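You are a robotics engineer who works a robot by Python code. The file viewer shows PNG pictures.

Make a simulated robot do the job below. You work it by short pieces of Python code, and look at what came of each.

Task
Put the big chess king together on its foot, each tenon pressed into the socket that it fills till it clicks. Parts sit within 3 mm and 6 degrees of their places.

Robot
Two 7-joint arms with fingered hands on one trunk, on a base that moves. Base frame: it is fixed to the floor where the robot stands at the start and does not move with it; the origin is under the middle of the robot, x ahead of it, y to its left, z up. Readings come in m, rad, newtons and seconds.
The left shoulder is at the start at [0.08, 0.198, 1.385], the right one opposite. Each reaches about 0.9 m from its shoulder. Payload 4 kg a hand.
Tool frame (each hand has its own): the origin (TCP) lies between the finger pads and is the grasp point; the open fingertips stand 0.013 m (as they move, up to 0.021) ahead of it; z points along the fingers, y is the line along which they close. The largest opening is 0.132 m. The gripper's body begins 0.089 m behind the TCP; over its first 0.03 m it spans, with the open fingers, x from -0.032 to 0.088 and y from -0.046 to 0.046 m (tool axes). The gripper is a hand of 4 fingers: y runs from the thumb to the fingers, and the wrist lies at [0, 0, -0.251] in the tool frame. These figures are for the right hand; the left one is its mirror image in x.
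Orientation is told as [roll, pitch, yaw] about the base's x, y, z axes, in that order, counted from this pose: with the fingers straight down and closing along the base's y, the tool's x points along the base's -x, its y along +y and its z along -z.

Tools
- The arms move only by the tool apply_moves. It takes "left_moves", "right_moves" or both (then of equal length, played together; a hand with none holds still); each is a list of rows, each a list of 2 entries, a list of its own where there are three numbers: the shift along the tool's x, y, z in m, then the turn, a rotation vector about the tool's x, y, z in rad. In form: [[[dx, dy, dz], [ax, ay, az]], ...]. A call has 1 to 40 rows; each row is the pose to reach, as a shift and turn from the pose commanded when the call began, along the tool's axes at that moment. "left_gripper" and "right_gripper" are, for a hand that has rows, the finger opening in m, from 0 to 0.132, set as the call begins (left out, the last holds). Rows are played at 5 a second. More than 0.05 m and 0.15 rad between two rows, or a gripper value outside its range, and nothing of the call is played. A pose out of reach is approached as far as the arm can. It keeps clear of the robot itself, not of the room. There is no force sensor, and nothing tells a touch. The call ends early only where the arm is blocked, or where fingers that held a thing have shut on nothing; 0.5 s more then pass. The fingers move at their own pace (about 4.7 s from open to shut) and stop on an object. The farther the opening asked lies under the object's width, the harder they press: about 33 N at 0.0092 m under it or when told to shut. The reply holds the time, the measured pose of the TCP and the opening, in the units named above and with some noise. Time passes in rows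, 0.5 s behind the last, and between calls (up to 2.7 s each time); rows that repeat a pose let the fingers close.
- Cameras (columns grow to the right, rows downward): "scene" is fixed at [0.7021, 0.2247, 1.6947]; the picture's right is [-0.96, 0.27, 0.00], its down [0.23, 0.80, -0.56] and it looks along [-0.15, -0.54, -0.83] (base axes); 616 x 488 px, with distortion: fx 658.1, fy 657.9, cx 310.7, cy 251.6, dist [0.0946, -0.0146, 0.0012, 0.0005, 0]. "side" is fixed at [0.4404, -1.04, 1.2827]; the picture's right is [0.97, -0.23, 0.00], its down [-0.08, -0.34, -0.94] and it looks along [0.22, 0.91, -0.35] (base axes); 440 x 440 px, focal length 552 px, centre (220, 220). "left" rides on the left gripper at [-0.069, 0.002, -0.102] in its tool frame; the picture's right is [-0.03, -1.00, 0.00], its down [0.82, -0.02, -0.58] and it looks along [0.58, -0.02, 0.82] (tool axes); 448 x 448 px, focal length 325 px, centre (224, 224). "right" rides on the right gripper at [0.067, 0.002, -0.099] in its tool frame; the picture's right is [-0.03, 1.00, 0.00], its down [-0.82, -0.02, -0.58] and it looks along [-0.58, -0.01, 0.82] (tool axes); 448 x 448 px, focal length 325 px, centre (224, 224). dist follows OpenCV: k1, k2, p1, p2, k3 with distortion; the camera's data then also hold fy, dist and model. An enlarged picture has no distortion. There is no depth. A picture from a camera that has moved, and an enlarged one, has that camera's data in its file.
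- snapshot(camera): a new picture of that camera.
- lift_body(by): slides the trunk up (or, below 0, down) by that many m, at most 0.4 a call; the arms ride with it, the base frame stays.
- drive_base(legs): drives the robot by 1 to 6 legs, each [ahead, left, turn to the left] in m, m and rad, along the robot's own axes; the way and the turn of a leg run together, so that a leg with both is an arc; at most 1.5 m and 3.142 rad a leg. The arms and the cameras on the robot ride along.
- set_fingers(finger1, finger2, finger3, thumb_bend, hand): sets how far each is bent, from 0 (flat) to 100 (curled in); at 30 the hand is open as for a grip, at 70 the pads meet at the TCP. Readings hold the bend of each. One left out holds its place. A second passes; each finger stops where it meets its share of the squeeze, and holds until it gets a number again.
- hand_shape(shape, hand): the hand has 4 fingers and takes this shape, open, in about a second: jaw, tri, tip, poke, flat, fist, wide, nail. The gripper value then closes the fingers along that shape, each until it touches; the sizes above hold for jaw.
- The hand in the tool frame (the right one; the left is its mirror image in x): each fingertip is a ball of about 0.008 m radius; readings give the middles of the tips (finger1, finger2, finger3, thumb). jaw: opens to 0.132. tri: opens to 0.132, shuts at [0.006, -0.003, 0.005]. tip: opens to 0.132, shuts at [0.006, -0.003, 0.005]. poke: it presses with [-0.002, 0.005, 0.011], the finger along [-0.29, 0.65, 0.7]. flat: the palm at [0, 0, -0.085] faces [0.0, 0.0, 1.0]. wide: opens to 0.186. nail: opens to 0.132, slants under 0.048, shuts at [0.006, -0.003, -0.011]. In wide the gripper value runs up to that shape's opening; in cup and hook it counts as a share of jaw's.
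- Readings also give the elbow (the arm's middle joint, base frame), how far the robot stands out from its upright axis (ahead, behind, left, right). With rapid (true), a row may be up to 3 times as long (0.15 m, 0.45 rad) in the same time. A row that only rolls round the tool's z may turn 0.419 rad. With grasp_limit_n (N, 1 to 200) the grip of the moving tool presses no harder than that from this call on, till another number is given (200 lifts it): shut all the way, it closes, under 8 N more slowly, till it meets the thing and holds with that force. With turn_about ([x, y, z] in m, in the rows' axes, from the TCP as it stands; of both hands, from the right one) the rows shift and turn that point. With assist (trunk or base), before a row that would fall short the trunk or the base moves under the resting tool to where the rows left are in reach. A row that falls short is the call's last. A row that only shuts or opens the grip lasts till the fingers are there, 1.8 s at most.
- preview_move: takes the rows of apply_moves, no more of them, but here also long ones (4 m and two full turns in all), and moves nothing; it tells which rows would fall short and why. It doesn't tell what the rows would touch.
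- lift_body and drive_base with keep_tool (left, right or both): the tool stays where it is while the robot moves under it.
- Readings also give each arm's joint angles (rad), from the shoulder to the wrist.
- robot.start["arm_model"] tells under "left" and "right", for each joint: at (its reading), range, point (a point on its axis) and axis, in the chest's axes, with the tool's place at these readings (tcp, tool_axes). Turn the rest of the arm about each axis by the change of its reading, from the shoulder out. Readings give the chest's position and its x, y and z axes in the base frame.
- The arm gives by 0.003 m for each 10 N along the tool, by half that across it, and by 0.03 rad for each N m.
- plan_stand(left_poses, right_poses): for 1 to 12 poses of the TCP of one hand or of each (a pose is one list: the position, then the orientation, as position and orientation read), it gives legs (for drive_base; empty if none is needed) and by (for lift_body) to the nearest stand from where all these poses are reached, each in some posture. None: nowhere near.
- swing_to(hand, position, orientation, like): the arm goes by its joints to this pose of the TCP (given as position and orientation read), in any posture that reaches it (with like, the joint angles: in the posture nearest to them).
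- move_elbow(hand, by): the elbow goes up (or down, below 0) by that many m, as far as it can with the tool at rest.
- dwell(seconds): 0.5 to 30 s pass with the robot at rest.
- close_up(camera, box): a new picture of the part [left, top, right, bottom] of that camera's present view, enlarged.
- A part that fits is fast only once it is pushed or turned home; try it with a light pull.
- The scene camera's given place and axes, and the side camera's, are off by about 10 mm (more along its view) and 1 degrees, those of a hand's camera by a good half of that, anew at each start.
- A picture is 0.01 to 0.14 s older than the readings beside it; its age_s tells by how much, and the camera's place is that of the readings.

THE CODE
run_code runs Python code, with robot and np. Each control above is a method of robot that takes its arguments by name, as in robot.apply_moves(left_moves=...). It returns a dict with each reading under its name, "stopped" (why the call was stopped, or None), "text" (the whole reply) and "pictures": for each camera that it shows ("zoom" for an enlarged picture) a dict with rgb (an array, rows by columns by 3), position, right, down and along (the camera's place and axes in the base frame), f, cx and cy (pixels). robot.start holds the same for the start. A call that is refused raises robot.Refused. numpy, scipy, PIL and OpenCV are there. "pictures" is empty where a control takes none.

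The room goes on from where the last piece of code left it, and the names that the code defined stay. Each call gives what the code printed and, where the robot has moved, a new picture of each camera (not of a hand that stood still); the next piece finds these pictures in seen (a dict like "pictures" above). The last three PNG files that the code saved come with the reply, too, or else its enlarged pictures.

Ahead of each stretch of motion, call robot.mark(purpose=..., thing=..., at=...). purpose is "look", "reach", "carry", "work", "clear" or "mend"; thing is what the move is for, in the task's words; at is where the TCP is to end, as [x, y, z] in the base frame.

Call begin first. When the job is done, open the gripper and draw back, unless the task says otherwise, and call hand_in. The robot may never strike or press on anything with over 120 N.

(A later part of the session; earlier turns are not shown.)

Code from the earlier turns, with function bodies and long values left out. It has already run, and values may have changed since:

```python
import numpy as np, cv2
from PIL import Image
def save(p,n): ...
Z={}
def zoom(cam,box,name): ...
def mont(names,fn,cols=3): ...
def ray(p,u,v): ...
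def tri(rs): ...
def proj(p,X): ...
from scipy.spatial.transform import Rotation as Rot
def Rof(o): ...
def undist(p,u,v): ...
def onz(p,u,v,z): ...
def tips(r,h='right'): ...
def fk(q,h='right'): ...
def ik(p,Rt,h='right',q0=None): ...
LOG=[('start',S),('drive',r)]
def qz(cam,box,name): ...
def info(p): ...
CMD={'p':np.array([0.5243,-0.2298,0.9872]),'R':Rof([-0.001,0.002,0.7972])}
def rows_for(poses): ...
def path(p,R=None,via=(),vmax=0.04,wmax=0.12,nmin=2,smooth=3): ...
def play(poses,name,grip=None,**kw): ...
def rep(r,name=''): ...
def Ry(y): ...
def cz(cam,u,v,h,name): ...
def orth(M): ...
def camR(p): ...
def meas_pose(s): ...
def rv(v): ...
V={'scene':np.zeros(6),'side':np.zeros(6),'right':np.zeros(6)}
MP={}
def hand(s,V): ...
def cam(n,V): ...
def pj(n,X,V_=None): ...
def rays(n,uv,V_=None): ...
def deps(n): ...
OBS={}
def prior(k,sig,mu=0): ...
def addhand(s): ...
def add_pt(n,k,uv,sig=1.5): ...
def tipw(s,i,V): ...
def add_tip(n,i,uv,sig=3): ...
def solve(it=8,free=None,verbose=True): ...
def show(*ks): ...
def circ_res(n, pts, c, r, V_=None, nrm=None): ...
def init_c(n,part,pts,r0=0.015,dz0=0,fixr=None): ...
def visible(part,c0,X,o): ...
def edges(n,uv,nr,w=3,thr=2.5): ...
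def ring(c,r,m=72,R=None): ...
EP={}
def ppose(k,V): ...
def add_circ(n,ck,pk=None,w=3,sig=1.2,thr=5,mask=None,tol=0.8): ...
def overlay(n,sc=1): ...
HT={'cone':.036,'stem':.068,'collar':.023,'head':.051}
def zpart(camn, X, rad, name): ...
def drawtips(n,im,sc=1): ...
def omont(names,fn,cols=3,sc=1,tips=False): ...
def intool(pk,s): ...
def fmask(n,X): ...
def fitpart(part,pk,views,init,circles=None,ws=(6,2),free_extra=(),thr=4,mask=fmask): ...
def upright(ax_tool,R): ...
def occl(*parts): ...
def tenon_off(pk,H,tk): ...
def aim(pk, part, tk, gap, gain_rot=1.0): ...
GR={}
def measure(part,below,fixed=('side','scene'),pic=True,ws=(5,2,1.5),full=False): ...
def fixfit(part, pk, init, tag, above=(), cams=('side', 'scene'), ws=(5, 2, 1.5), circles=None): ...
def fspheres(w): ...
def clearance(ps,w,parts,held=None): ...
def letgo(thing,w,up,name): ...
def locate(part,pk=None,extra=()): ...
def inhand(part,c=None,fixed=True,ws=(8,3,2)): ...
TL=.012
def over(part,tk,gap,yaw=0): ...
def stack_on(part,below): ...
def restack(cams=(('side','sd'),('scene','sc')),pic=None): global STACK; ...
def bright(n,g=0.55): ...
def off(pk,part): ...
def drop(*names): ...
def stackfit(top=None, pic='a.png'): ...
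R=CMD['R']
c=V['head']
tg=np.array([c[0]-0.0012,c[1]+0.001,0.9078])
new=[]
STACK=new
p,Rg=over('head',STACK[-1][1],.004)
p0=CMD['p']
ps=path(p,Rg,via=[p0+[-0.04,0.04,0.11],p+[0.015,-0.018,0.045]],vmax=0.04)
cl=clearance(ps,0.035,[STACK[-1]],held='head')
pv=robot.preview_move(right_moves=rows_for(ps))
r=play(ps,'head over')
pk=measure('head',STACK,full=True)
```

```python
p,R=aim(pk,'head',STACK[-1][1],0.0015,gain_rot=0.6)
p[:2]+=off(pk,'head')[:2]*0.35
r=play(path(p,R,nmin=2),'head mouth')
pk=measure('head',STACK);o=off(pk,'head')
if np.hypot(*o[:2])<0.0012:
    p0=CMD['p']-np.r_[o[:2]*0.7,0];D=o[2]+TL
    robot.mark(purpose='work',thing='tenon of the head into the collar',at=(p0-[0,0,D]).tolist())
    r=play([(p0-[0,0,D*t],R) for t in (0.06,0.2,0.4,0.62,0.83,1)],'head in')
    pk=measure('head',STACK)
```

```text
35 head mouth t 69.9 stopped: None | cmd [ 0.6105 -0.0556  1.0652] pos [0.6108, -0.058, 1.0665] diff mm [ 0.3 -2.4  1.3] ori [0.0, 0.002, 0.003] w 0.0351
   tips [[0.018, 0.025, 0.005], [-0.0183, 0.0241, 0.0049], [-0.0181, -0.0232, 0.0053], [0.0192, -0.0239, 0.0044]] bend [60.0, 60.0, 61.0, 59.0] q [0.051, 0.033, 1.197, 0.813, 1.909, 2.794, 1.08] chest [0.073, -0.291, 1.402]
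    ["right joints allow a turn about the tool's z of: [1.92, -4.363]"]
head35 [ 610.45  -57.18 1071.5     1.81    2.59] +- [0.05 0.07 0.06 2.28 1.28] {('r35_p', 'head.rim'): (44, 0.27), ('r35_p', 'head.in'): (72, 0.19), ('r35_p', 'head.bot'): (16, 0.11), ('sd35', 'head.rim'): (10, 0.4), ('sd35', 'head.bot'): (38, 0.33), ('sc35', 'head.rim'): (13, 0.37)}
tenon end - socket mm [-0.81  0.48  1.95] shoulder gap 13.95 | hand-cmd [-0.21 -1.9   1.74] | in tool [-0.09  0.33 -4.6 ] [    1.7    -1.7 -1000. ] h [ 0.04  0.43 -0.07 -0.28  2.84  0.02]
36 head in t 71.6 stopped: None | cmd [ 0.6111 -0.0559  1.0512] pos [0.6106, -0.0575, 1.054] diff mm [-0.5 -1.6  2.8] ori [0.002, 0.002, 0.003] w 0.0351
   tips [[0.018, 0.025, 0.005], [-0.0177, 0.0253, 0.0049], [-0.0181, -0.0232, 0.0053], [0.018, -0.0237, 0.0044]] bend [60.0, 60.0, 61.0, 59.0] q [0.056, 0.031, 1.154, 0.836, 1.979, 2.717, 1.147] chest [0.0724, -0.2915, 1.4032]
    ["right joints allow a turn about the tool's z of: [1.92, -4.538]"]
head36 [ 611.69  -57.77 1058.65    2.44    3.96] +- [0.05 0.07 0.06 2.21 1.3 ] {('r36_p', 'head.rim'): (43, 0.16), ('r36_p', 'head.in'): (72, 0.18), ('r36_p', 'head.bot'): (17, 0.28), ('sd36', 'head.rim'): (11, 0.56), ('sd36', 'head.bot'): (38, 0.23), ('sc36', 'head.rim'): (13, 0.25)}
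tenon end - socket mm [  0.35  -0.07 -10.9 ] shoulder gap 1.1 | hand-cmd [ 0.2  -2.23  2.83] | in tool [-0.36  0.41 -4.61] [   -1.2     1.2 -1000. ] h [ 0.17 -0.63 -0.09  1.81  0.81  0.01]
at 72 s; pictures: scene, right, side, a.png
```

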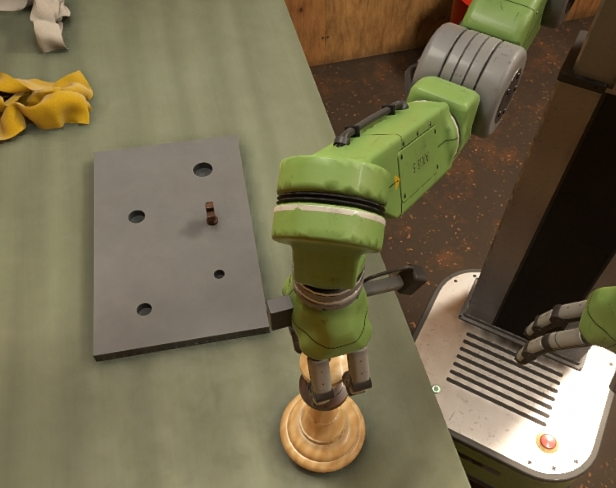

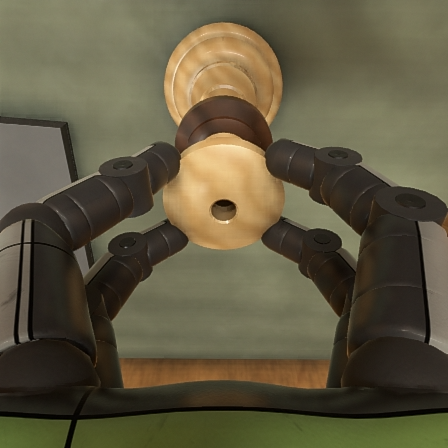

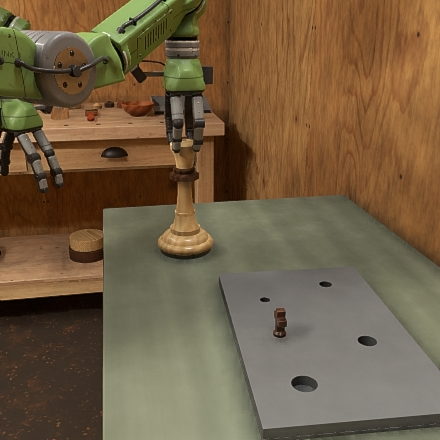

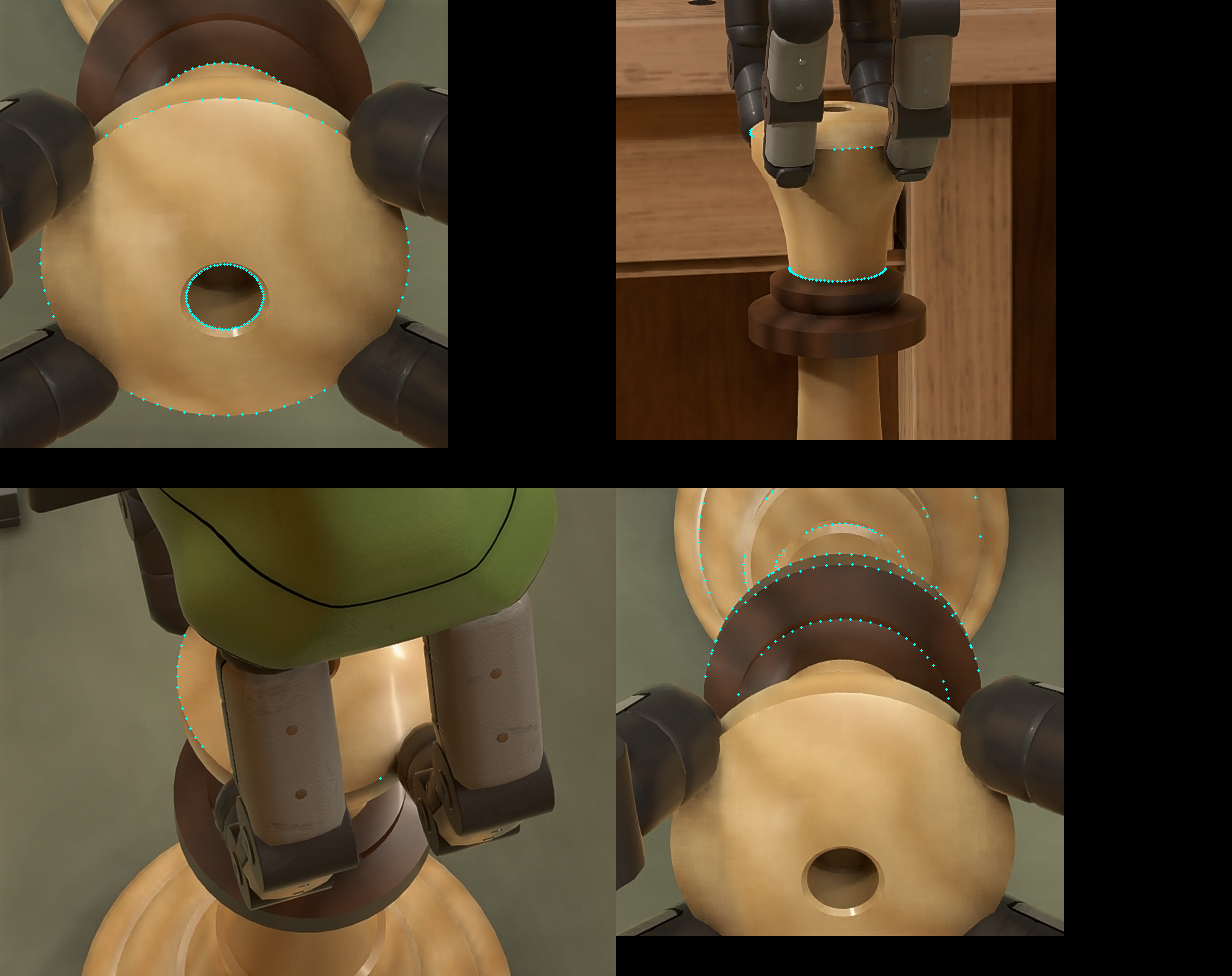

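```python
p0=CMD['p']+[-0.0004,0.0001,0];R=CMD['R']
r=play([(p0-[0,0,z],R) for z in (0.0023,0.0046,0.0065)],'head press')
pk=measure('head',STACK)
gap=V[pk][2]-HT['head']-V[STACK[-1][1]][2]
if gap<0.0003:
    zn=hand(len(LOG)-1,V)[0][2];p0=CMD['p'].copy();dz=zn+0.0012-p0[2]
    robot.mark(purpose='work',thing='light pull on the head',at=(p0+[0,0,dz]).tolist())
    r=play([(p0+[0,0,dz*t],R) for t in (0.42,0.8,1)],'head pull')
    pk=measure('head',STACK)
    ks=stackfit(('head',pk),pic=None)
```

```text
37 head press t 72.7 stopped: None | cmd [ 0.6107 -0.0558  1.0447] pos [0.6122, -0.0584, 1.0523] diff mm [ 1.5 -2.6  7.6] ori [0.003, -0.003, 0.003] w 0.0352
   tips [[0.0177, 0.0255, 0.0036], [-0.0176, 0.0233, 0.0049], [-0.0183, -0.0242, 0.0039], [0.018, -0.0237, 0.0044]] bend [60.0, 60.0, 61.0, 59.0] q [0.054, 0.031, 1.15, 0.829, 2.012, 2.677, 1.182] chest [0.0717, -0.2938, 1.4061]
    ["right joints allow a turn about the tool's z of: [1.92, -4.538]"]
head37 [ 611.19  -57.47 1057.66   -1.45    0.39] +- [0.05 0.06 0.06 2.21 1.28] {('r37_p', 'head.rim'): (41, 0.15), ('r37_p', 'head.in'): (72, 0.22), ('r37_p', 'head.bot'): (17, 0.22), ('sd37', 'head.rim'): (9, 0.24), ('sd37', 'head.bot'): (38, 0.22), ('sc37', 'head.rim'): (14, 0.63)}
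tenon end - socket mm [  0.07  -0.02 -11.89] shoulder gap 0.11 | hand-cmd [ 0.1  -2.03  7.9 ] | in tool [-0.39  0.42 -5.05] [   -3.7     5.9 -1000. ] h [-0.69 -0.4  -0.01  2.19 -0.78  0.  ]
38 head pull t 73.8 stopped: None | cmd [ 0.6107 -0.0558  1.0538] pos [0.6103, -0.058, 1.0525] diff mm [-0.4 -2.2 -1.3] ori [0.0, 0.004, 0.003] w 0.0351
   tips [[0.018, 0.0236, 0.0035], [-0.0175, 0.024, 0.004], [-0.0183, -0.0242, 0.0039], [0.018, -0.0237, 0.0044]] bend [60.0, 60.0, 61.0, 59.0] q [0.054, 0.021, 1.171, 0.819, 2.0, 2.693, 1.169] chest [0.0722, -0.291, 1.4054]
    ["right joints allow a turn about the tool's z of: [1.92, -4.538]"]
head38 [ 611.15  -57.6  1057.71    1.18    1.27] +- [0.05 0.07 0.06 2.3  1.31] {('r38_p', 'head.rim'): (41, 0.21), ('r38_p', 'head.in'): (72, 0.17), ('r38_p', 'head.bot'): (16, 0.11), ('sd38', 'head.rim'): (10, 0.42), ('sd38', 'head.bot'): (38, 0.14), ('sc38', 'head.rim'): (13, 0.28)}
tenon end - socket mm [ -0.03   0.02 -11.84] shoulder gap 0.16 | hand-cmd [ 0.17 -2.1  -0.69] | in tool [-0.24  0.35 -4.59] [    3.2    -0.7 -1000. ] h [-0.08 -0.31  0.58  0.08  1.62 -0.  ]
footT38 [611.12 -57.48 879.44   0.51   1.06] +- [0.06 0.06 0.11 2.92 2.14]
coneT38 [611.17 -57.52 915.45   0.61   1.1 ] +- [0.06 0.07 0.06 2.46 1.81]
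stemT38 [610.93 -58.76 983.98  -2.57   2.52] +- [0.12 0.15 0.06 2.34 1.83]
collarT38 [ 611.14  -57.59 1006.55   -1.07    2.  ] +- [0.05 0.06 0.05 2.35 1.91]
{('sd38_Tfoot', 'foot.step'): (30, 0.1), ('sc38_Tfoot', 'foot.step'): (43, 0.26), ('sd38_Tcone', 'cone.rim'): (47, 0.12), ('sd38_Tcone', 'cone.bot'): (32, 0.24), ('sc38_Tcone', 'cone.rim'): (43, 0.23), ('sc38_Tcone', 'cone.bot'): (32, 0.41), ('sd38_Tstem', 'stem.rim'): (46, 0.3), ('sd38_Tstem', 'stem.bot'): (32, 0.2), ('sc38_Tstem', 'stem.bot'): (25, 0.7), ('sd38_Tcollar', 'collar.up'): (38, 0.29), ('sd38_Tcollar', 'collar.rim'): (50, 0.19), ('sd38_Tcollar', 'collar.bot'): (38, 0.2), ('sc38_Tcollar', 'collar.rim'): (22, 0.21), ('sc38_Tcollar', 'collar.bot'): (31, 0.18)}
top part from its seat, mm [-0.08860444 -0.05831938  0.15179288]
at 74 s; pictures: scene, side, a.png
```

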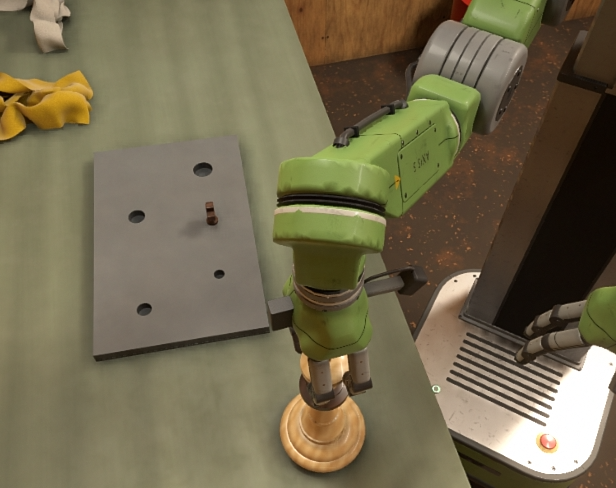

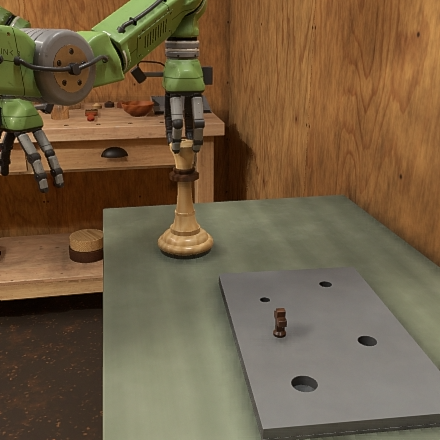

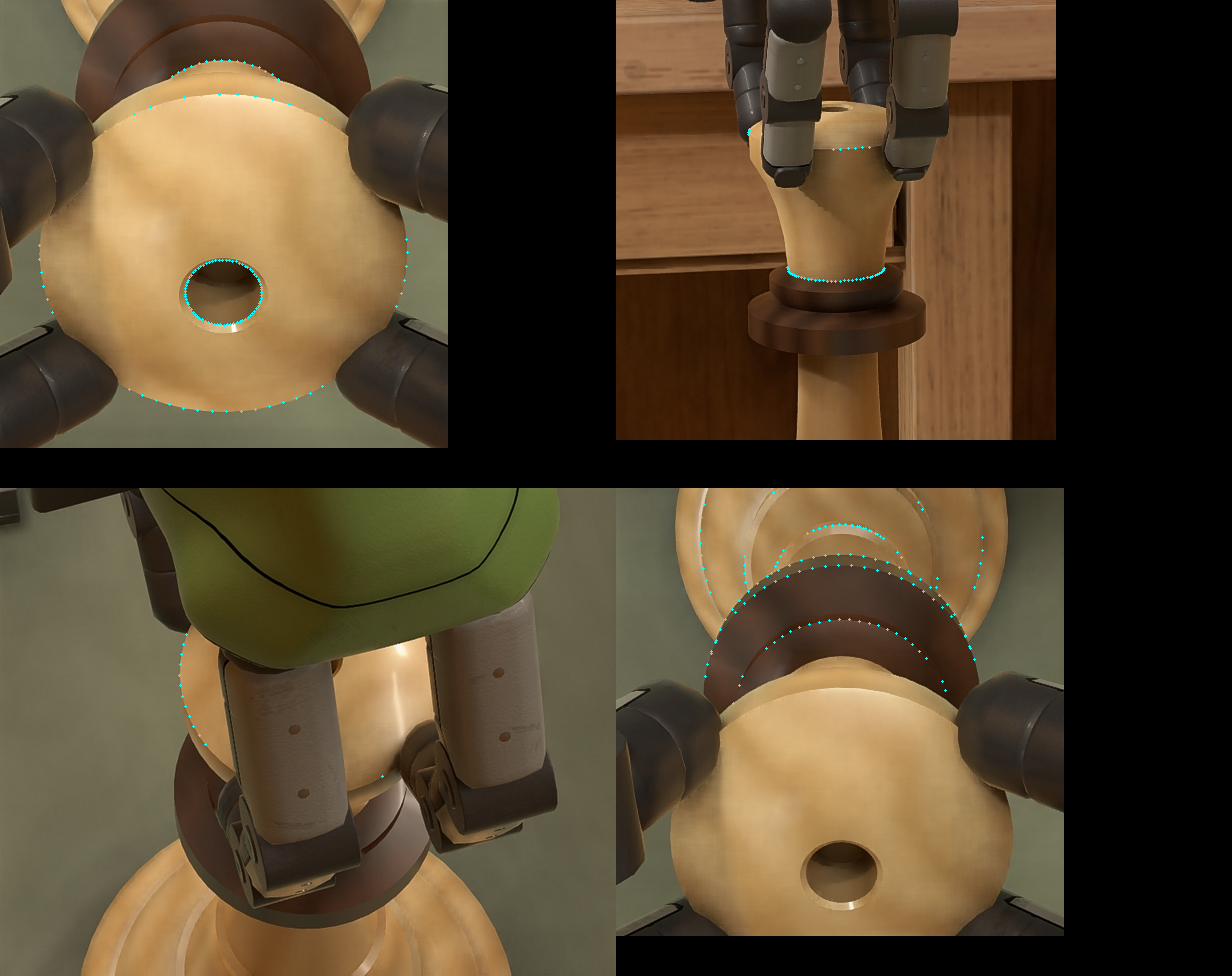

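```python
from scipy.spatial import ConvexHull
import itertools
def fib(m):
    i=np.arange(m)+.5;z=1-2*i/m;t=np.pi*(1+5**.5)*i;return np.c_[np.sqrt(1-z*z)*np.cos(t),np.sqrt(1-z*z)*np.sin(t),z]
SPH=np.vstack([fib(160)])
def rbox(c,h,r=.001): return np.array(c)+np.sign(SPH)*(np.array(h)-r)+SPH*r
# origin: middle of the top; x across the thickness, y along the arms
def cross_parts(d):
    t,a_,L,za,ha,zb,rb,z1,z2=d
    return [rbox([0,0,-zb/2],[t,a_,zb/2]),rbox([0,0,-za],[t,L,ha]),np.vstack([ring(np.array([0,0,-z1]),rb,32),ring(np.array([0,0,-z2]),rb,32),ring(np.array([0,0,-zb]),.0055,16)])]
def cpose(v): return v[:3],rv([v[3],v[4],0])@rv([0,0,v[5]])
def polys(n,v,d,V_=None):
    c,R=cpose(v);out=[]
    for Q in cross_parts(d):
        X=Q@R.T+c;uv=pj(n,X,V_);h=ConvexHull(uv).vertices;out.append((uv[h],X[h]))
    return out
def sdpoly(P_,pts):
    e=np.roll(P_,-1,0)-P_;nr=np.c_[e[:,1],-e[:,0]];nr/=np.linalg.norm(nr,axis=1)[:,None]
    return (pts@nr.T-(P_*nr).sum(1)).max(1)
def add_cross(n,pk,w=3,thr=3,mask=None,sig=1.2,tol=None):
    if Z[n]['cam']=='right':addhand(Z[n]['stop'])
    PL=polys(n,V[pk],V['cdim']);U=[];N=[];XX=[];I=[]
    for i,(P_,X) in enumerate(PL):
        Pc=np.vstack([P_,P_[:1]]);Xc=np.vstack([X,X[:1]]);L=np.r_[0,np.cumsum(np.linalg.norm(np.diff(Pc,axis=0),axis=1))];t=np.linspace(0,L[-1],60,endpoint=False)
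        u=np.c_[[np.interp(t,L,Pc[:,k]) for k in range(2)]].T;x=np.c_[[np.interp(t,L,Xc[:,k]) for k in range(3)]].T
        e=np.diff(Pc,axis=0)[np.searchsorted(L,t,'right')-1];nr=np.c_[e[:,1],-e[:,0]];nr/=np.linalg.norm(nr,axis=1)[:,None]
        ok=np.ones(len(t),bool)
        for j,(Q,_) in enumerate(PL):
            if j!=i: ok&=sdpoly(Q,u)>2.5
        U.append(u[ok]);N.append(nr[ok]);XX.append(x[ok]);I+=[i]*ok.sum()
    U,N,XX,I=np.vstack(U),np.vstack(N),np.vstack(XX),np.array(I)
    e,ok=edges(n,U,N,w,thr)
    if mask is not None: ok&=mask(n,XX)
    if ok.sum()<6: OBS.pop((n,'crossm'),None);EP.pop((n,'crossm'),None);return
    pts,I=e[ok],I[ok];EP[(n,'crossm')]=pts
    def f(V):
        PL=polys(n,V[pk],V['cdim'],V);return np.concatenate([sdpoly(PL[i][0],pts[I==i]) for i in range(3)])/sig
    OBS[(n,'crossm')]=(deps(n)+[pk,'cdim'],f)
def drawcross(n,pk,im,sc=1):
    for P_,_ in polys(n,V[pk],V['cdim']): cv2.polylines(im,[(P_*sc*16).astype(np.int32)],True,(255,255,0),1,cv2.LINE_AA,4)
    return im
V['cdim']=np.array([.0055,.005,.016,.0145,.005,.032,.009,.035,.039]);prior('cdim',[.002]*9,V['cdim'].copy())
V['cross0']=np.r_[V['cross'],0,0,0.0];prior('cross0',[.003,.003,.003,.002,.002,.5],V['cross0'].copy())
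OBS['onboardcross']=(['cross0','cdim','board'],lambda V:(V['cross0'][2]-V['cdim'][8]-V['board'])/1e-4)
cn=['sc_cross','sd_cross','r2_cross','r23_cross']
for w in (9,6,4,2):
    for n in cn: add_cross(n,'cross0',w=w,thr=6)
    solve(free=['cross0','cdim','h23'],verbose=False)
for n in cn: OBS.pop((n,'cross'),None)
solve();show('cross0','cdim','right');print({k:(len(EP[k]),round(float(np.sqrt(np.mean(OBS[k][1](V)**2))*1.2),2)) for k in EP if k[1]=='crossm'})
omont(cn,'a.png',cols=2)
yc=V['cross0'][5];c=V['cross0'][:3]
for yaw in (yc+np.pi/2,yc-np.pi/2):
    ps=[(CMD['p']+[0,0,.03],CMD['R']),(np.array([c[0],c[1],.95]),Ry(yaw)),(np.array([c[0],c[1],.889]),Ry(yaw)),(np.array([c[0],c[1],.95]),Ry(yaw))]
    print(robot.preview_move(right_moves=rows_for(ps))['text'])
    for y2 in (yaw,0.5*yaw,0):
        print(y2,robot.preview_move(right_moves=rows_for(ps+[(np.array([.63,-.12,1.125]),Ry(y2)),(np.array([.611,-.0575,1.125]),Ry(y2)),(np.array([.611,-.0575,1.08]),Ry(y2))]))['text'])
```

```text
chi2 883.7 n 12950 par 552
cross0 [ 679.74 -421.27  898.18   -0.1     1.31 -102.44] +- [0.29 0.26 0.31 1.11 1.24 2.15]
cdim [ 5.82  4.96 14.93 14.05  4.8  32.21  9.   35.03 39.04] +- [0.02 0.03 0.03 0.06 0.05 1.31 0.03 0.15 0.08]
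right [ -0.28   6.2  -17.47   4.37   3.16  -1.7 ] +- [0.22 0.2  0.27 0.48 0.63 0.77]
{('sc_cross', 'crossm'): (55, 0.28), ('sd_cross', 'crossm'): (94, 0.42), ('r2_cross', 'crossm'): (99, 0.35), ('r23_cross', 'crossm'): (77, 0.53)}
every row is in reach
right fingertips at the last pose, as now bent (base frame): [[0.655, -0.438, 0.946], [0.658, -0.403, 0.946], [0.706, -0.407, 0.946], [0.702, -0.443, 0.946]]
1.4683574373572585 every row is in reach
right fingertips at the last pose, as now bent (base frame): [[0.586, -0.075, 1.076], [0.589, -0.039, 1.077], [0.637, -0.044, 1.077], [0.633, -0.08, 1.076]]
0.7341787186786293 every row is in reach
right fingertips at the last pose, as now bent (base frame): [[0.582, -0.054, 1.077], [0.609, -0.03, 1.077], [0.641, -0.065, 1.077], [0.614, -0.089, 1.076]]
0 every row is in reach
right fingertips at the last pose, as now bent (base frame): [[0.593, -0.035, 1.077], [0.629, -0.035, 1.077], [0.629, -0.083, 1.076], [0.593, -0.083, 1.076]]
every row is in reach
right fingertips at the last pose, as now bent (base frame): [[0.706, -0.407, 0.946], [0.702, -0.443, 0.946], [0.655, -0.438, 0.946], [0.658, -0.403, 0.946]]
-1.6732352162325346 every row is in reach
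right fingertips at the last pose, as now bent (base frame): [[0.637, -0.044, 1.077], [0.633, -0.08, 1.076], [0.586, -0.075, 1.076], [0.589, -0.039, 1.077]]
-0.8366176081162673 every row is in reach
right fingertips at the last pose, as now bent (base frame): [[0.617, -0.03, 1.077], [0.641, -0.057, 1.077], [0.606, -0.089, 1.076], [0.581, -0.062, 1.077]]
0 every row is in reach
right fingertips at the last pose, as now bent (base frame): [[0.593, -0.035, 1.077], [0.629, -0.035, 1.077], [0.629, -0.083, 1.076], [0.593, -0.083, 1.076]]
at 74 s; pictures: scene, side, a.png
```

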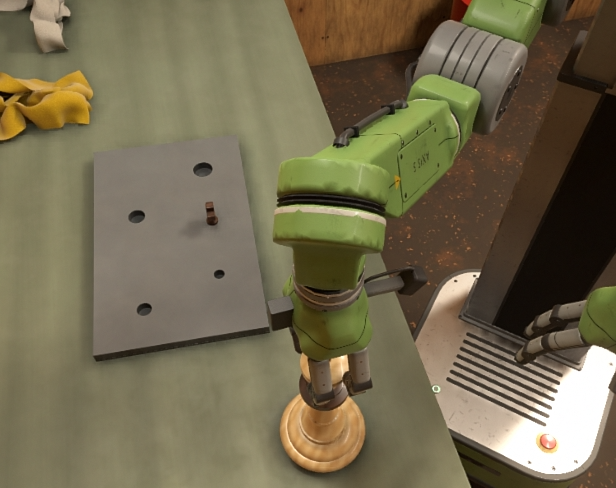

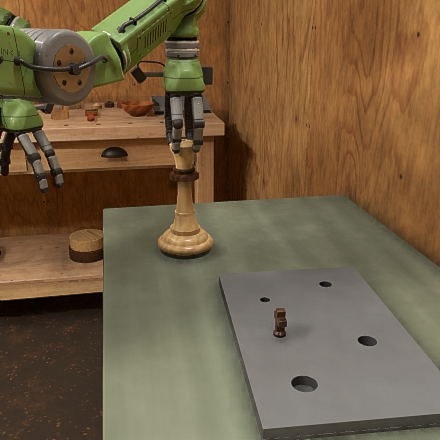

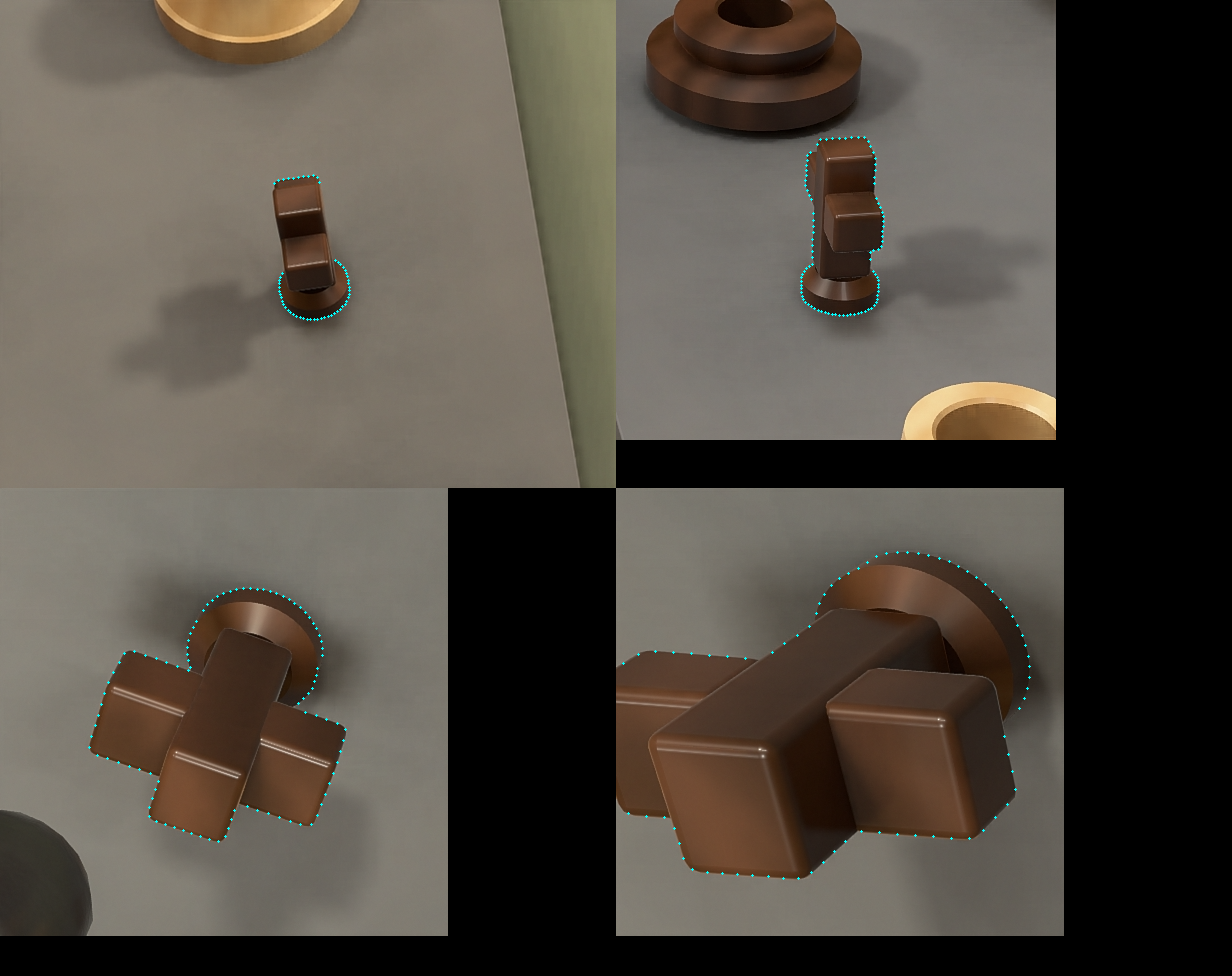

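```python
V['g_head']=V[STACK[-1][1]]+[0,0,.051]
letgo('head of the chess king',0.062,0.035,'clear head')
c=V['cross0'][:3];V['cross']=c.copy();yaw=V['cross0'][5]+np.pi/2
p0=CMD['p'];tg=np.array([c[0]-0.001,c[1]+0.0008,0.8905])
ps=path(tg,Ry(yaw),via=[p0+[0.006,-0.02,.022],p0+[0.035,-0.15,.0],[tg[0],tg[1]+.01,1.0],[tg[0],tg[1],0.94]],vmax=0.042)
# finish the turn before the last descent
rvv=Rot.from_matrix(Ry(yaw)@CMD['R'].T).as_rotvec();m=len(ps)-3
ps=[(p,rv(rvv*(1-np.cos(np.pi*min(1,(i+1)/m)))/2)@CMD['R']) for i,(p,_) in enumerate(ps)]
print(len(ps),np.linalg.norm(rvv)*np.pi/2/m)
cl=clearance(ps,0.038,[('head','g_head'),('cross','cross')])
pv=robot.preview_move(right_moves=rows_for(ps));print(pv['text'])
assert min(min(v) for v in cl.values())>=5 and pv['text'].startswith('every row')
robot.mark(purpose='reach',thing='cross of the chess king',at=tg.tolist())
r=play(ps,'at cross',grip=0.038)
s=len(LOG)-1;addhand(s);n='r%d_p'%s;zpart('right',c-[0,0,.018],.026,n);MP[s]=meas_pose(s)
for w in (14,8,4,2):
    add_cross(n,'cross0',w=w,thr=6,mask=fmask);solve(free=['h%d'%s],verbose=False)
hp,hR=hand(s,V);print('h',V['h%d'%s]*1e3,'hand-cmd',(hp-CMD['p'])*1e3,'cross in tool',hR.T@(c-hp)*1e3,np.sqrt(np.mean(OBS[(n,'crossm')][1](V)**2)))
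zpart('side',c-[0,0,.015],.04,'sd%d'%s);zpart('scene',c-[0,0,.015],.04,'sc%d'%s);omont([n,'sd%d'%s,'sc%d'%s],'a.png',tips=True)
```

```text
39 clear head t 76.2 stopped: None | cmd [ 0.6107 -0.0558  1.0888] pos [0.6124, -0.0579, 1.0901] diff mm [ 1.7 -2.1  1.3] ori [0.002, 0.002, 0.003] w 0.0626
   tips [[0.018, 0.0385, 0.0048], [-0.0182, 0.0388, 0.0057], [-0.0176, -0.0392, 0.0051], [0.0187, -0.0391, 0.0053]] bend [51.0, 51.0, 51.0, 51.0] q [0.056, 0.026, 1.323, 0.695, 1.913, 2.791, 1.08] chest [0.0719, -0.2911, 1.4056]
    ["right joints allow a turn about the tool's z of: [1.92, -4.363]"]
20 0.13567661192497893
head [24, 26, 31, 34, 36, 41, 51, 66, 91, 122, 156, 191, 226, 259, 286, 300, 305, 308, 310, 311]
cross [363, 362, 356, 343, 321, 296, 268, 238, 207, 175, 145, 119, 97, 77, 54, 32, 18, 8, 5, 5]
every row is in reach
right fingertips at the last pose, as now bent (base frame): [[0.639, -0.436, 0.885], [0.642, -0.4, 0.885], [0.72, -0.408, 0.885], [0.716, -0.445, 0.885]]
40 at cross t 80.7 stopped: None | cmd [ 0.6787 -0.4205  0.8905] pos [0.6798, -0.4247, 0.891] diff mm [ 1.1 -4.2  0.5] ori [0.004, -0.005, 1.47] w 0.0388
   tips [[0.0177, 0.0272, 0.0046], [-0.0184, 0.027, 0.005], [-0.0181, -0.0277, 0.0065], [0.018, -0.027, 0.006]] bend [59.0, 59.0, 59.0, 58.0] q [0.92, -0.291, 1.225, 0.67, 2.505, 1.96, -0.661] chest [0.0721, -0.2933, 1.4004]
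    ["right joints allow a turn about the tool's z of: [3.84, -2.443]"]
h [ 1.02679161  0.46597418 -0.7819668  -0.4811567   0.27129239 -0.03166256] hand-cmd [ 2.21111005 -3.35210151  0.23519598] cross in tool [-2.44488836  1.48901599 -7.43500973] 0.6142795259153846
at 81 s; pictures: scene, right, side, a.png
```

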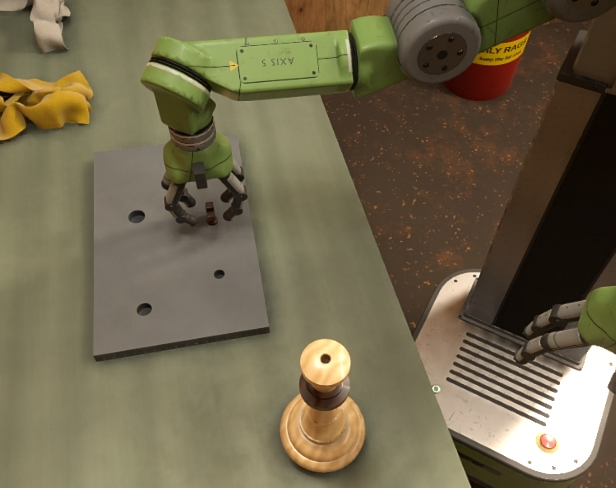

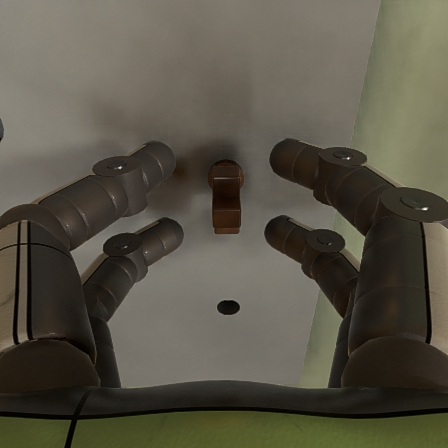

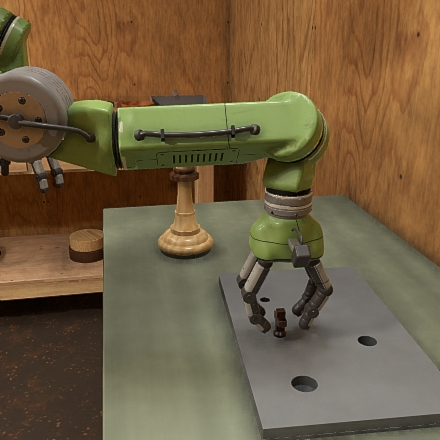

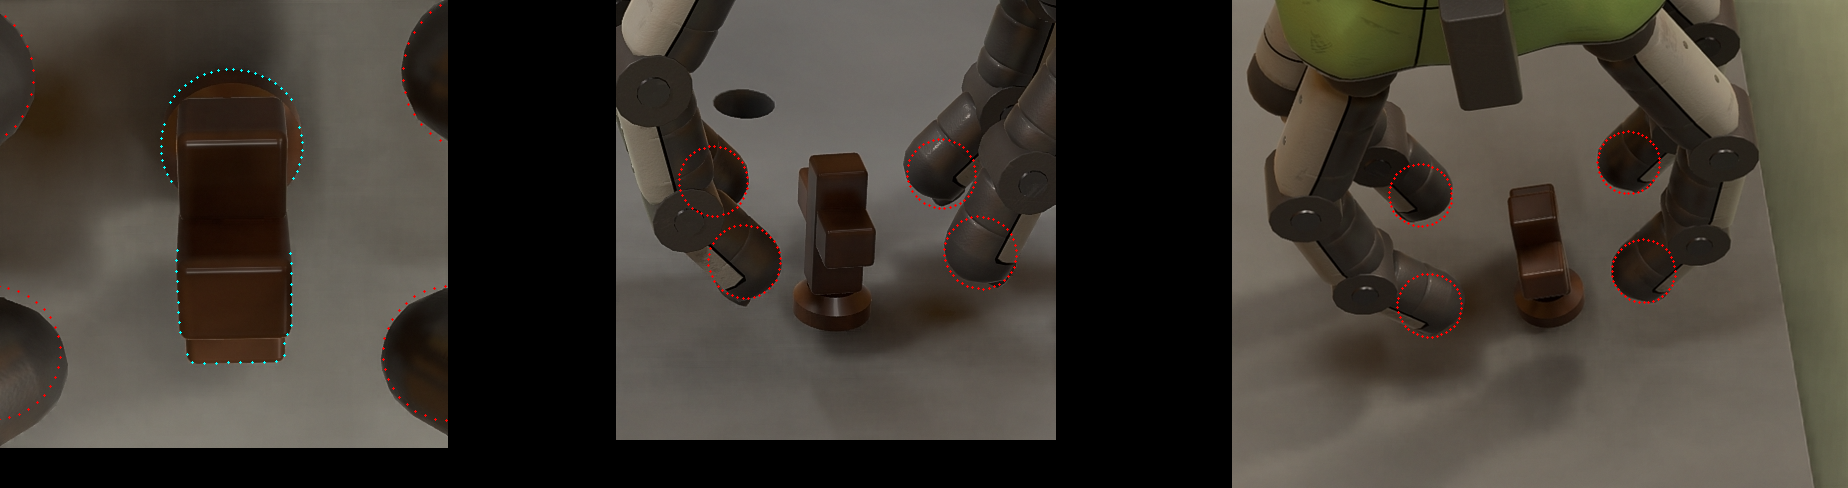

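```python
def loc_cross():
    s=len(LOG)-1;addhand(s);n='r%d_p'%s;c=V['cross0'][:3];zpart('right',c-[0,0,.018],.026,n);MP[s]=meas_pose(s)
    for w in (14,8,4,2):
        add_cross(n,'cross0',w=w,thr=6,mask=fmask);solve(free=['h%d'%s],verbose=False)
    hp,hR=hand(s,V);e=hR.T@(c-hp);print('h',V['h%d'%s]*1e3,'hand-cmd',(hp-CMD['p'])*1e3,'cross in tool',e*1e3,len(EP[(n,'crossm')]),np.sqrt(np.mean(OBS[(n,'crossm')][1](V)**2)));return e,hR
want=np.array([0.0001,0,-0.0078]);e=hR.T@(c-hp)
p=CMD['p']+hR@(e-want)*0.8
r=play(path(p,nmin=2)+[(p,CMD['R'])],'centre cross',grip=0.02)
e,hR=loc_cross()
assert np.linalg.norm(e-want)<0.002
p=CMD['p']+hR@(e-want)*0.8
r=play([(p,CMD['R'])]*5,'grip cross',grip=0.001)
s=len(LOG)-1;addhand(s);n='r%d_p'%s;zpart('right',c-[0,0,.018],.03,n);MP[s]=meas_pose(s)
zpart('side',c-[0,0,.015],.04,'sd%d'%s);zpart('scene',c-[0,0,.015],.04,'sc%d'%s);omont([n,'sd%d'%s,'sc%d'%s],'a.png',tips=True)
```

```text
41 centre cross t 81.8 stopped: None | cmd [ 0.6778 -0.4183  0.8902] pos [0.6778, -0.4203, 0.8908] diff mm [ 0.  -2.   0.6] ori [0.002, -0.003, 1.47] w 0.0213
   tips [[0.0175, 0.0154, 0.0034], [-0.018, 0.0147, 0.0036], [-0.0181, -0.0163, 0.0042], [0.0185, -0.0157, 0.0043]] bend [66.0, 66.0, 66.0, 64.0] q [0.913, -0.302, 1.227, 0.679, 2.505, 1.96, -0.654] chest [0.0719, -0.2933, 1.4004]
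    ["right joints allow a turn about the tool's z of: [3.84, -2.443]"]
h [ 0.97741867  0.12042907 -0.70912351 -0.29625622  1.07036616 -0.10016313] hand-cmd [ 1.37743175 -2.10176682 -0.29747377] cross in tool [ 0.76088251 -0.66258558 -8.26580297] 56 0.5511353532152359
42 grip cross t 83.7 stopped: None | cmd [ 0.6782 -0.4189  0.8906] pos [0.6786, -0.4224, 0.8911] diff mm [ 0.4 -3.5  0.5] ori [0.004, -0.003, 1.47] w 0.0045
   tips [[0.0178, 0.0063, 0.0025], [-0.0187, 0.0012, 0.0006], [-0.0183, -0.0082, 0.0038], [0.0195, -0.0037, 0.0017]] bend [71.0, 73.0, 71.0, 70.0] q [0.915, -0.3, 1.227, 0.677, 2.505, 1.96, -0.656] chest [0.072, -0.2933, 1.4004]
    ["right joints allow a turn about the tool's z of: [3.84, -2.443]"]
at 84 s; pictures: scene, right, side, a.png
```

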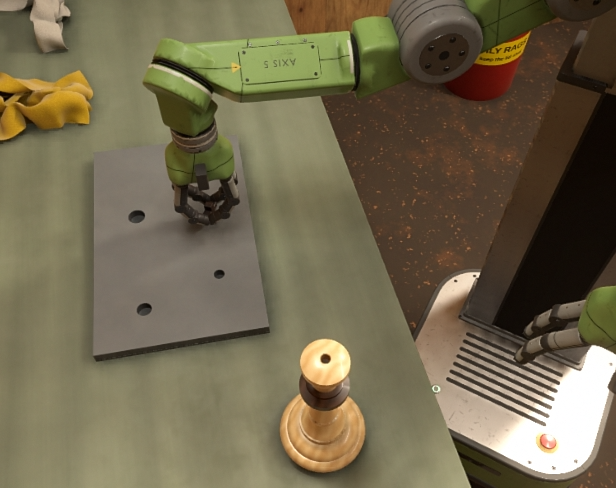

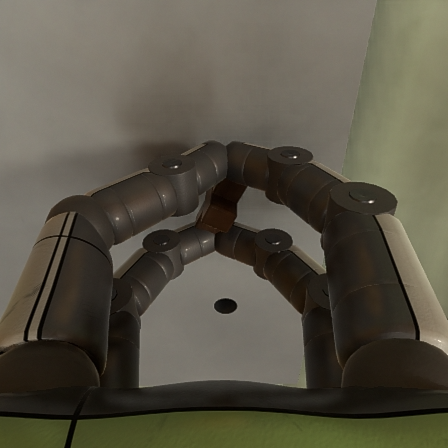

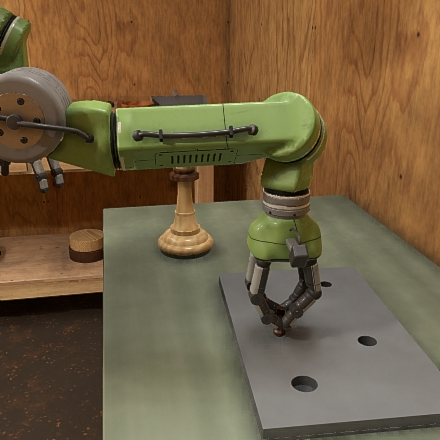

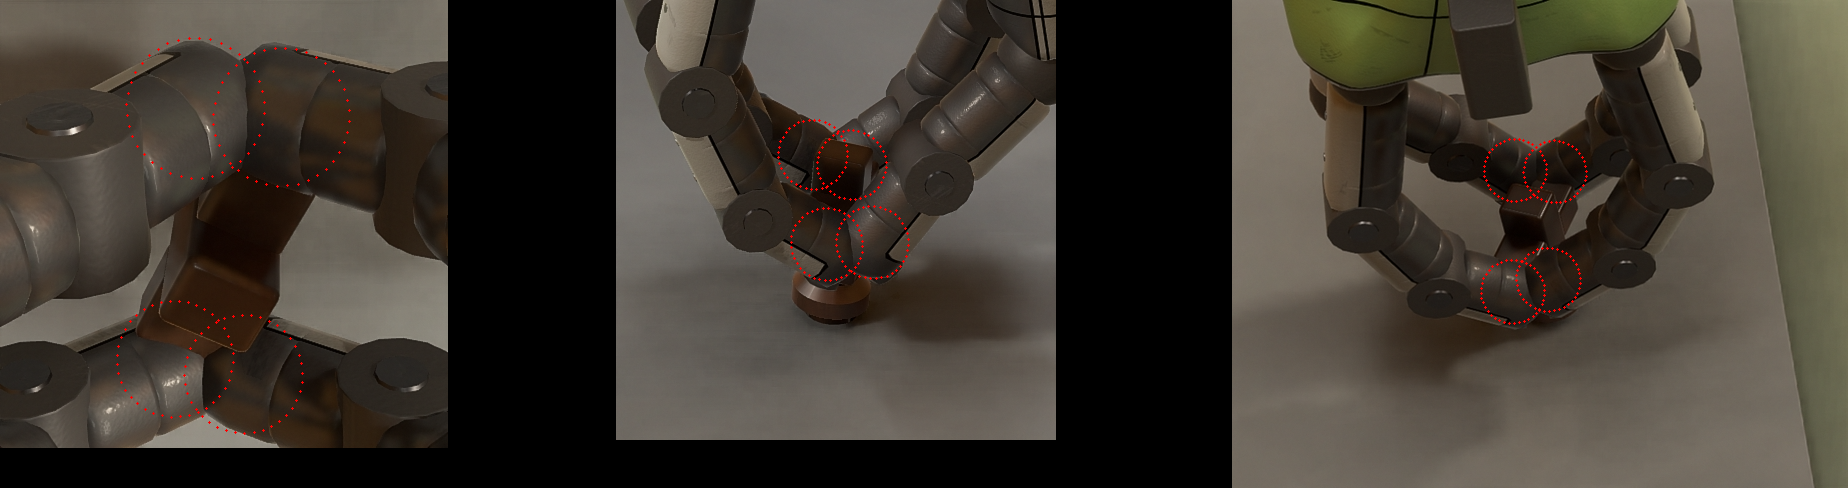

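```python
s=42
cz('right',221,200,38,'r42_z')
def big(n,box,sc): 
    x0,y0,x1,y1=box;return cv2.resize(bright(n)[y0:y1,x0:x1],None,fx=sc,fy=sc,interpolation=cv2.INTER_CUBIC)
Image.fromarray(big('r42_z',(0,0,448,448),2)).save('a.png')
Image.fromarray(big('sd42',(110,110,330,340),4)).save('b.png')
Image.fromarray(big('sc42',(200,120,420,340),4)).save('c.png')
```

```text
at 84 s; pictures: a.png, b.png, c.png
```

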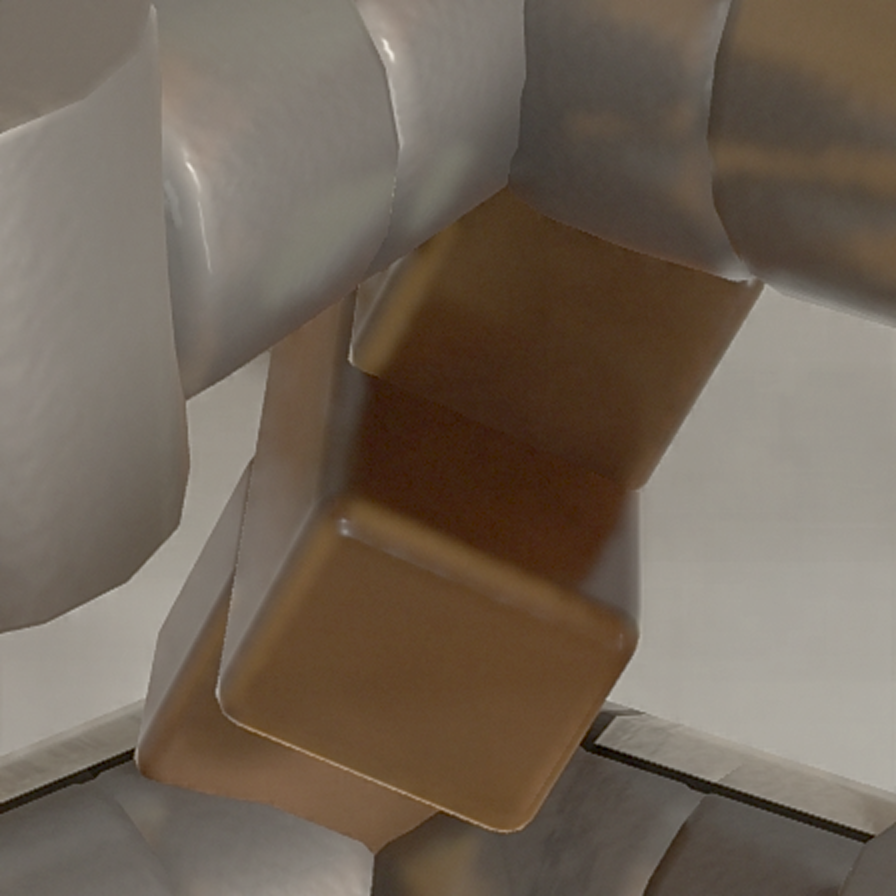

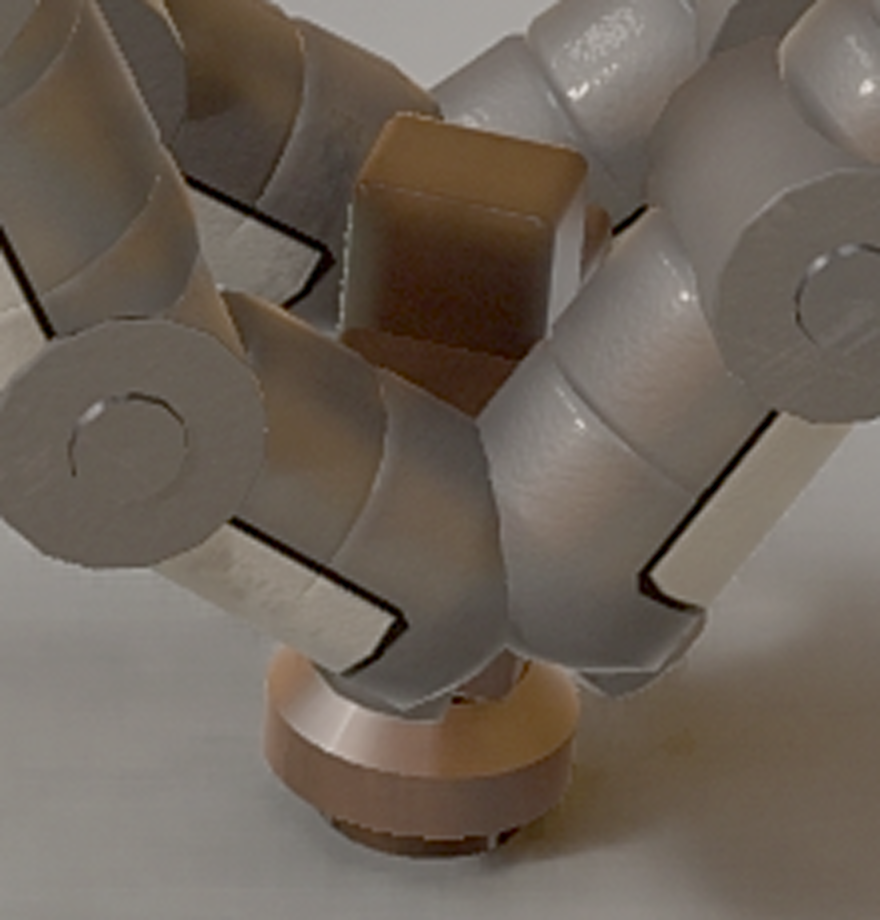

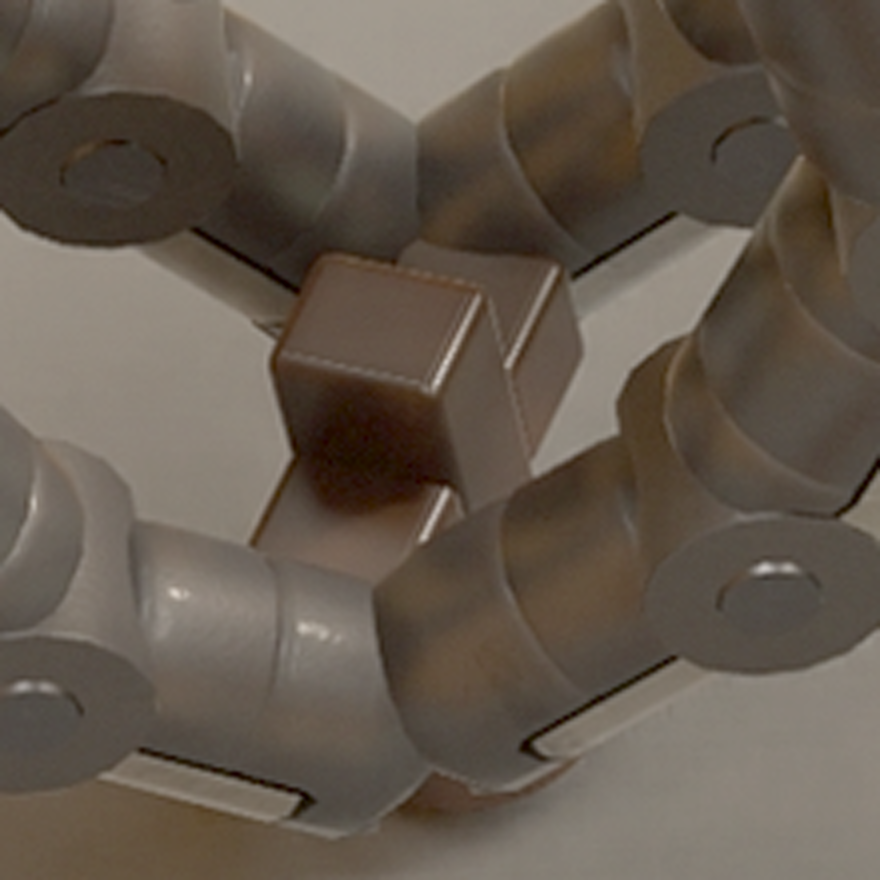

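```python
HT['cross']=.039
def tri2(obs):
    rs=[]
    for n,uv in obs:
        o,d=rays(n,uv);rs.append((o,d[0]/np.linalg.norm(d[0])))
    return tri(rs)
X,e=tri2([('r42_z',np.mean([(335,510),(637,635),(520,835),(213,710)],0)/2),('sd42',110+np.mean([(352,182),(555,225),(588,153),(400,110)],0)/4),('sc42',np.array([200,120])+np.mean([(272,358),(440,398),(488,285),(320,250)],0)/4)])
print(X,e)
def fmask2(n,X):
    s=Z[n]['stop'];addhand(s);hp,hR=hand(s,V);o,_=cam(n,V);S_=[]
    for t in LOG[s][1]['right_fingertips']: 
        sg=1 if len(S_)<2 else -1;t=np.array(t);x0=.018*(1 if len(S_) in(0,3) else -1)
        k=np.array([t,[.5*(t[0]+x0),t[1]+sg*.016,t[2]-.012],[x0,t[1]*.6+sg*.032,-.04],[x0,sg*.034,-.09]])
        u=np.linspace(0,3,25);S_.append(np.c_[np.array([np.interp(u,range(4),k[:,j]) for j in range(3)]).T@hR.T+hp,np.interp(u,range(4),[.0088,.0105,.011,.011])])
    S_=np.vstack(S_);d=X-o;L=np.linalg.norm(d,axis=1);d=d/L[:,None];q=S_[:,:3]-o
    t=np.minimum(d@q.T,L[:,None]);dist=np.linalg.norm(d[:,None]*t[...,None]-q[None],axis=2)
    return (dist>S_[:,3]).all(1)
def fitcross(pk,views,init,ws=(8,5,3,2),free=()):
    V[pk]=np.array(init,float);prior(pk,[.005,.005,.005,.08,.08,.2],V[pk].copy())
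    for w in ws:
        for n in views: add_cross(n,pk,w=w*(1.6 if Z[n]['cam']=='right' else 1),thr=4,mask=fmask2)
        solve(free=[pk,*free],verbose=False)
    show(pk,*free);print({k[0]:(len(EP[k]),round(float(np.sqrt(np.mean(OBS[k][1](V)**2))*1.2),2)) for k in EP if k[0] in views and k[1]=='crossm'})
    s=Z[views[0]]['stop'];hp,hR=hand(s,V);c0,R=cpose(V[pk]);GR['c'],GR['R']=hR.T@(c0-hp),hR.T@R;GR['a']=GR['R'][:,2]
    print('in tool',(GR['c']*1e3).round(2),(GR['a']*1e3).round(1),'twist',np.degrees(np.arctan2(GR['R'][1,1],-GR['R'][0,1])).round(1))
def cmont(views,pk,fn='a.png'):
    ims=[]
    for n in views:
        im=cv2.resize(bright(n,.7),None,fx=2,fy=2,interpolation=cv2.INTER_CUBIC)
        for (m,ck),pts in EP.items():
            if m==n:
                for u,v in pts*2: cv2.circle(im,(int(u),int(v)),2,(0,255,255),-1)
        h,w=im.shape[:2]
        ims.append(cv2.resize(im,(640,640)) if Z[n]['cam']=='right' else im[h//2-320:h//2+320,w//2-320:w//2+320])
    Image.fromarray(np.hstack(ims)).save(fn)
vs=['r42_p','sd42','sc42']
fitcross('cross42',vs,np.r_[X,0,0,-0.102-0.42],free=['h42']);cmont(vs,'cross42')
```

```text
[ 0.68072544 -0.42167687  0.90081858] [np.float64(0.00021733283041296827), np.float64(0.00022662773620341846), np.float64(0.0002498289978316024)]
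cross42 [ 680.52 -421.37  901.07  -14.43   36.16 -567.3 ] +- [0.09 0.16 0.08 6.69 3.66 5.61]
h42 [-0.27  0.32 -0.43  0.06  0.58 -0.15] +- [0.1  0.36 0.51 1.49 1.47 1.49]
{'r42_p': (24, 0.66), 'sd42': (39, 1.15), 'sc42': (25, 0.88)}
in tool [ -0.63  -1.47 -10.62] [ -20.8  -31.1 -999.3] twist -26.7
at 84 s; pictures: a.png
```

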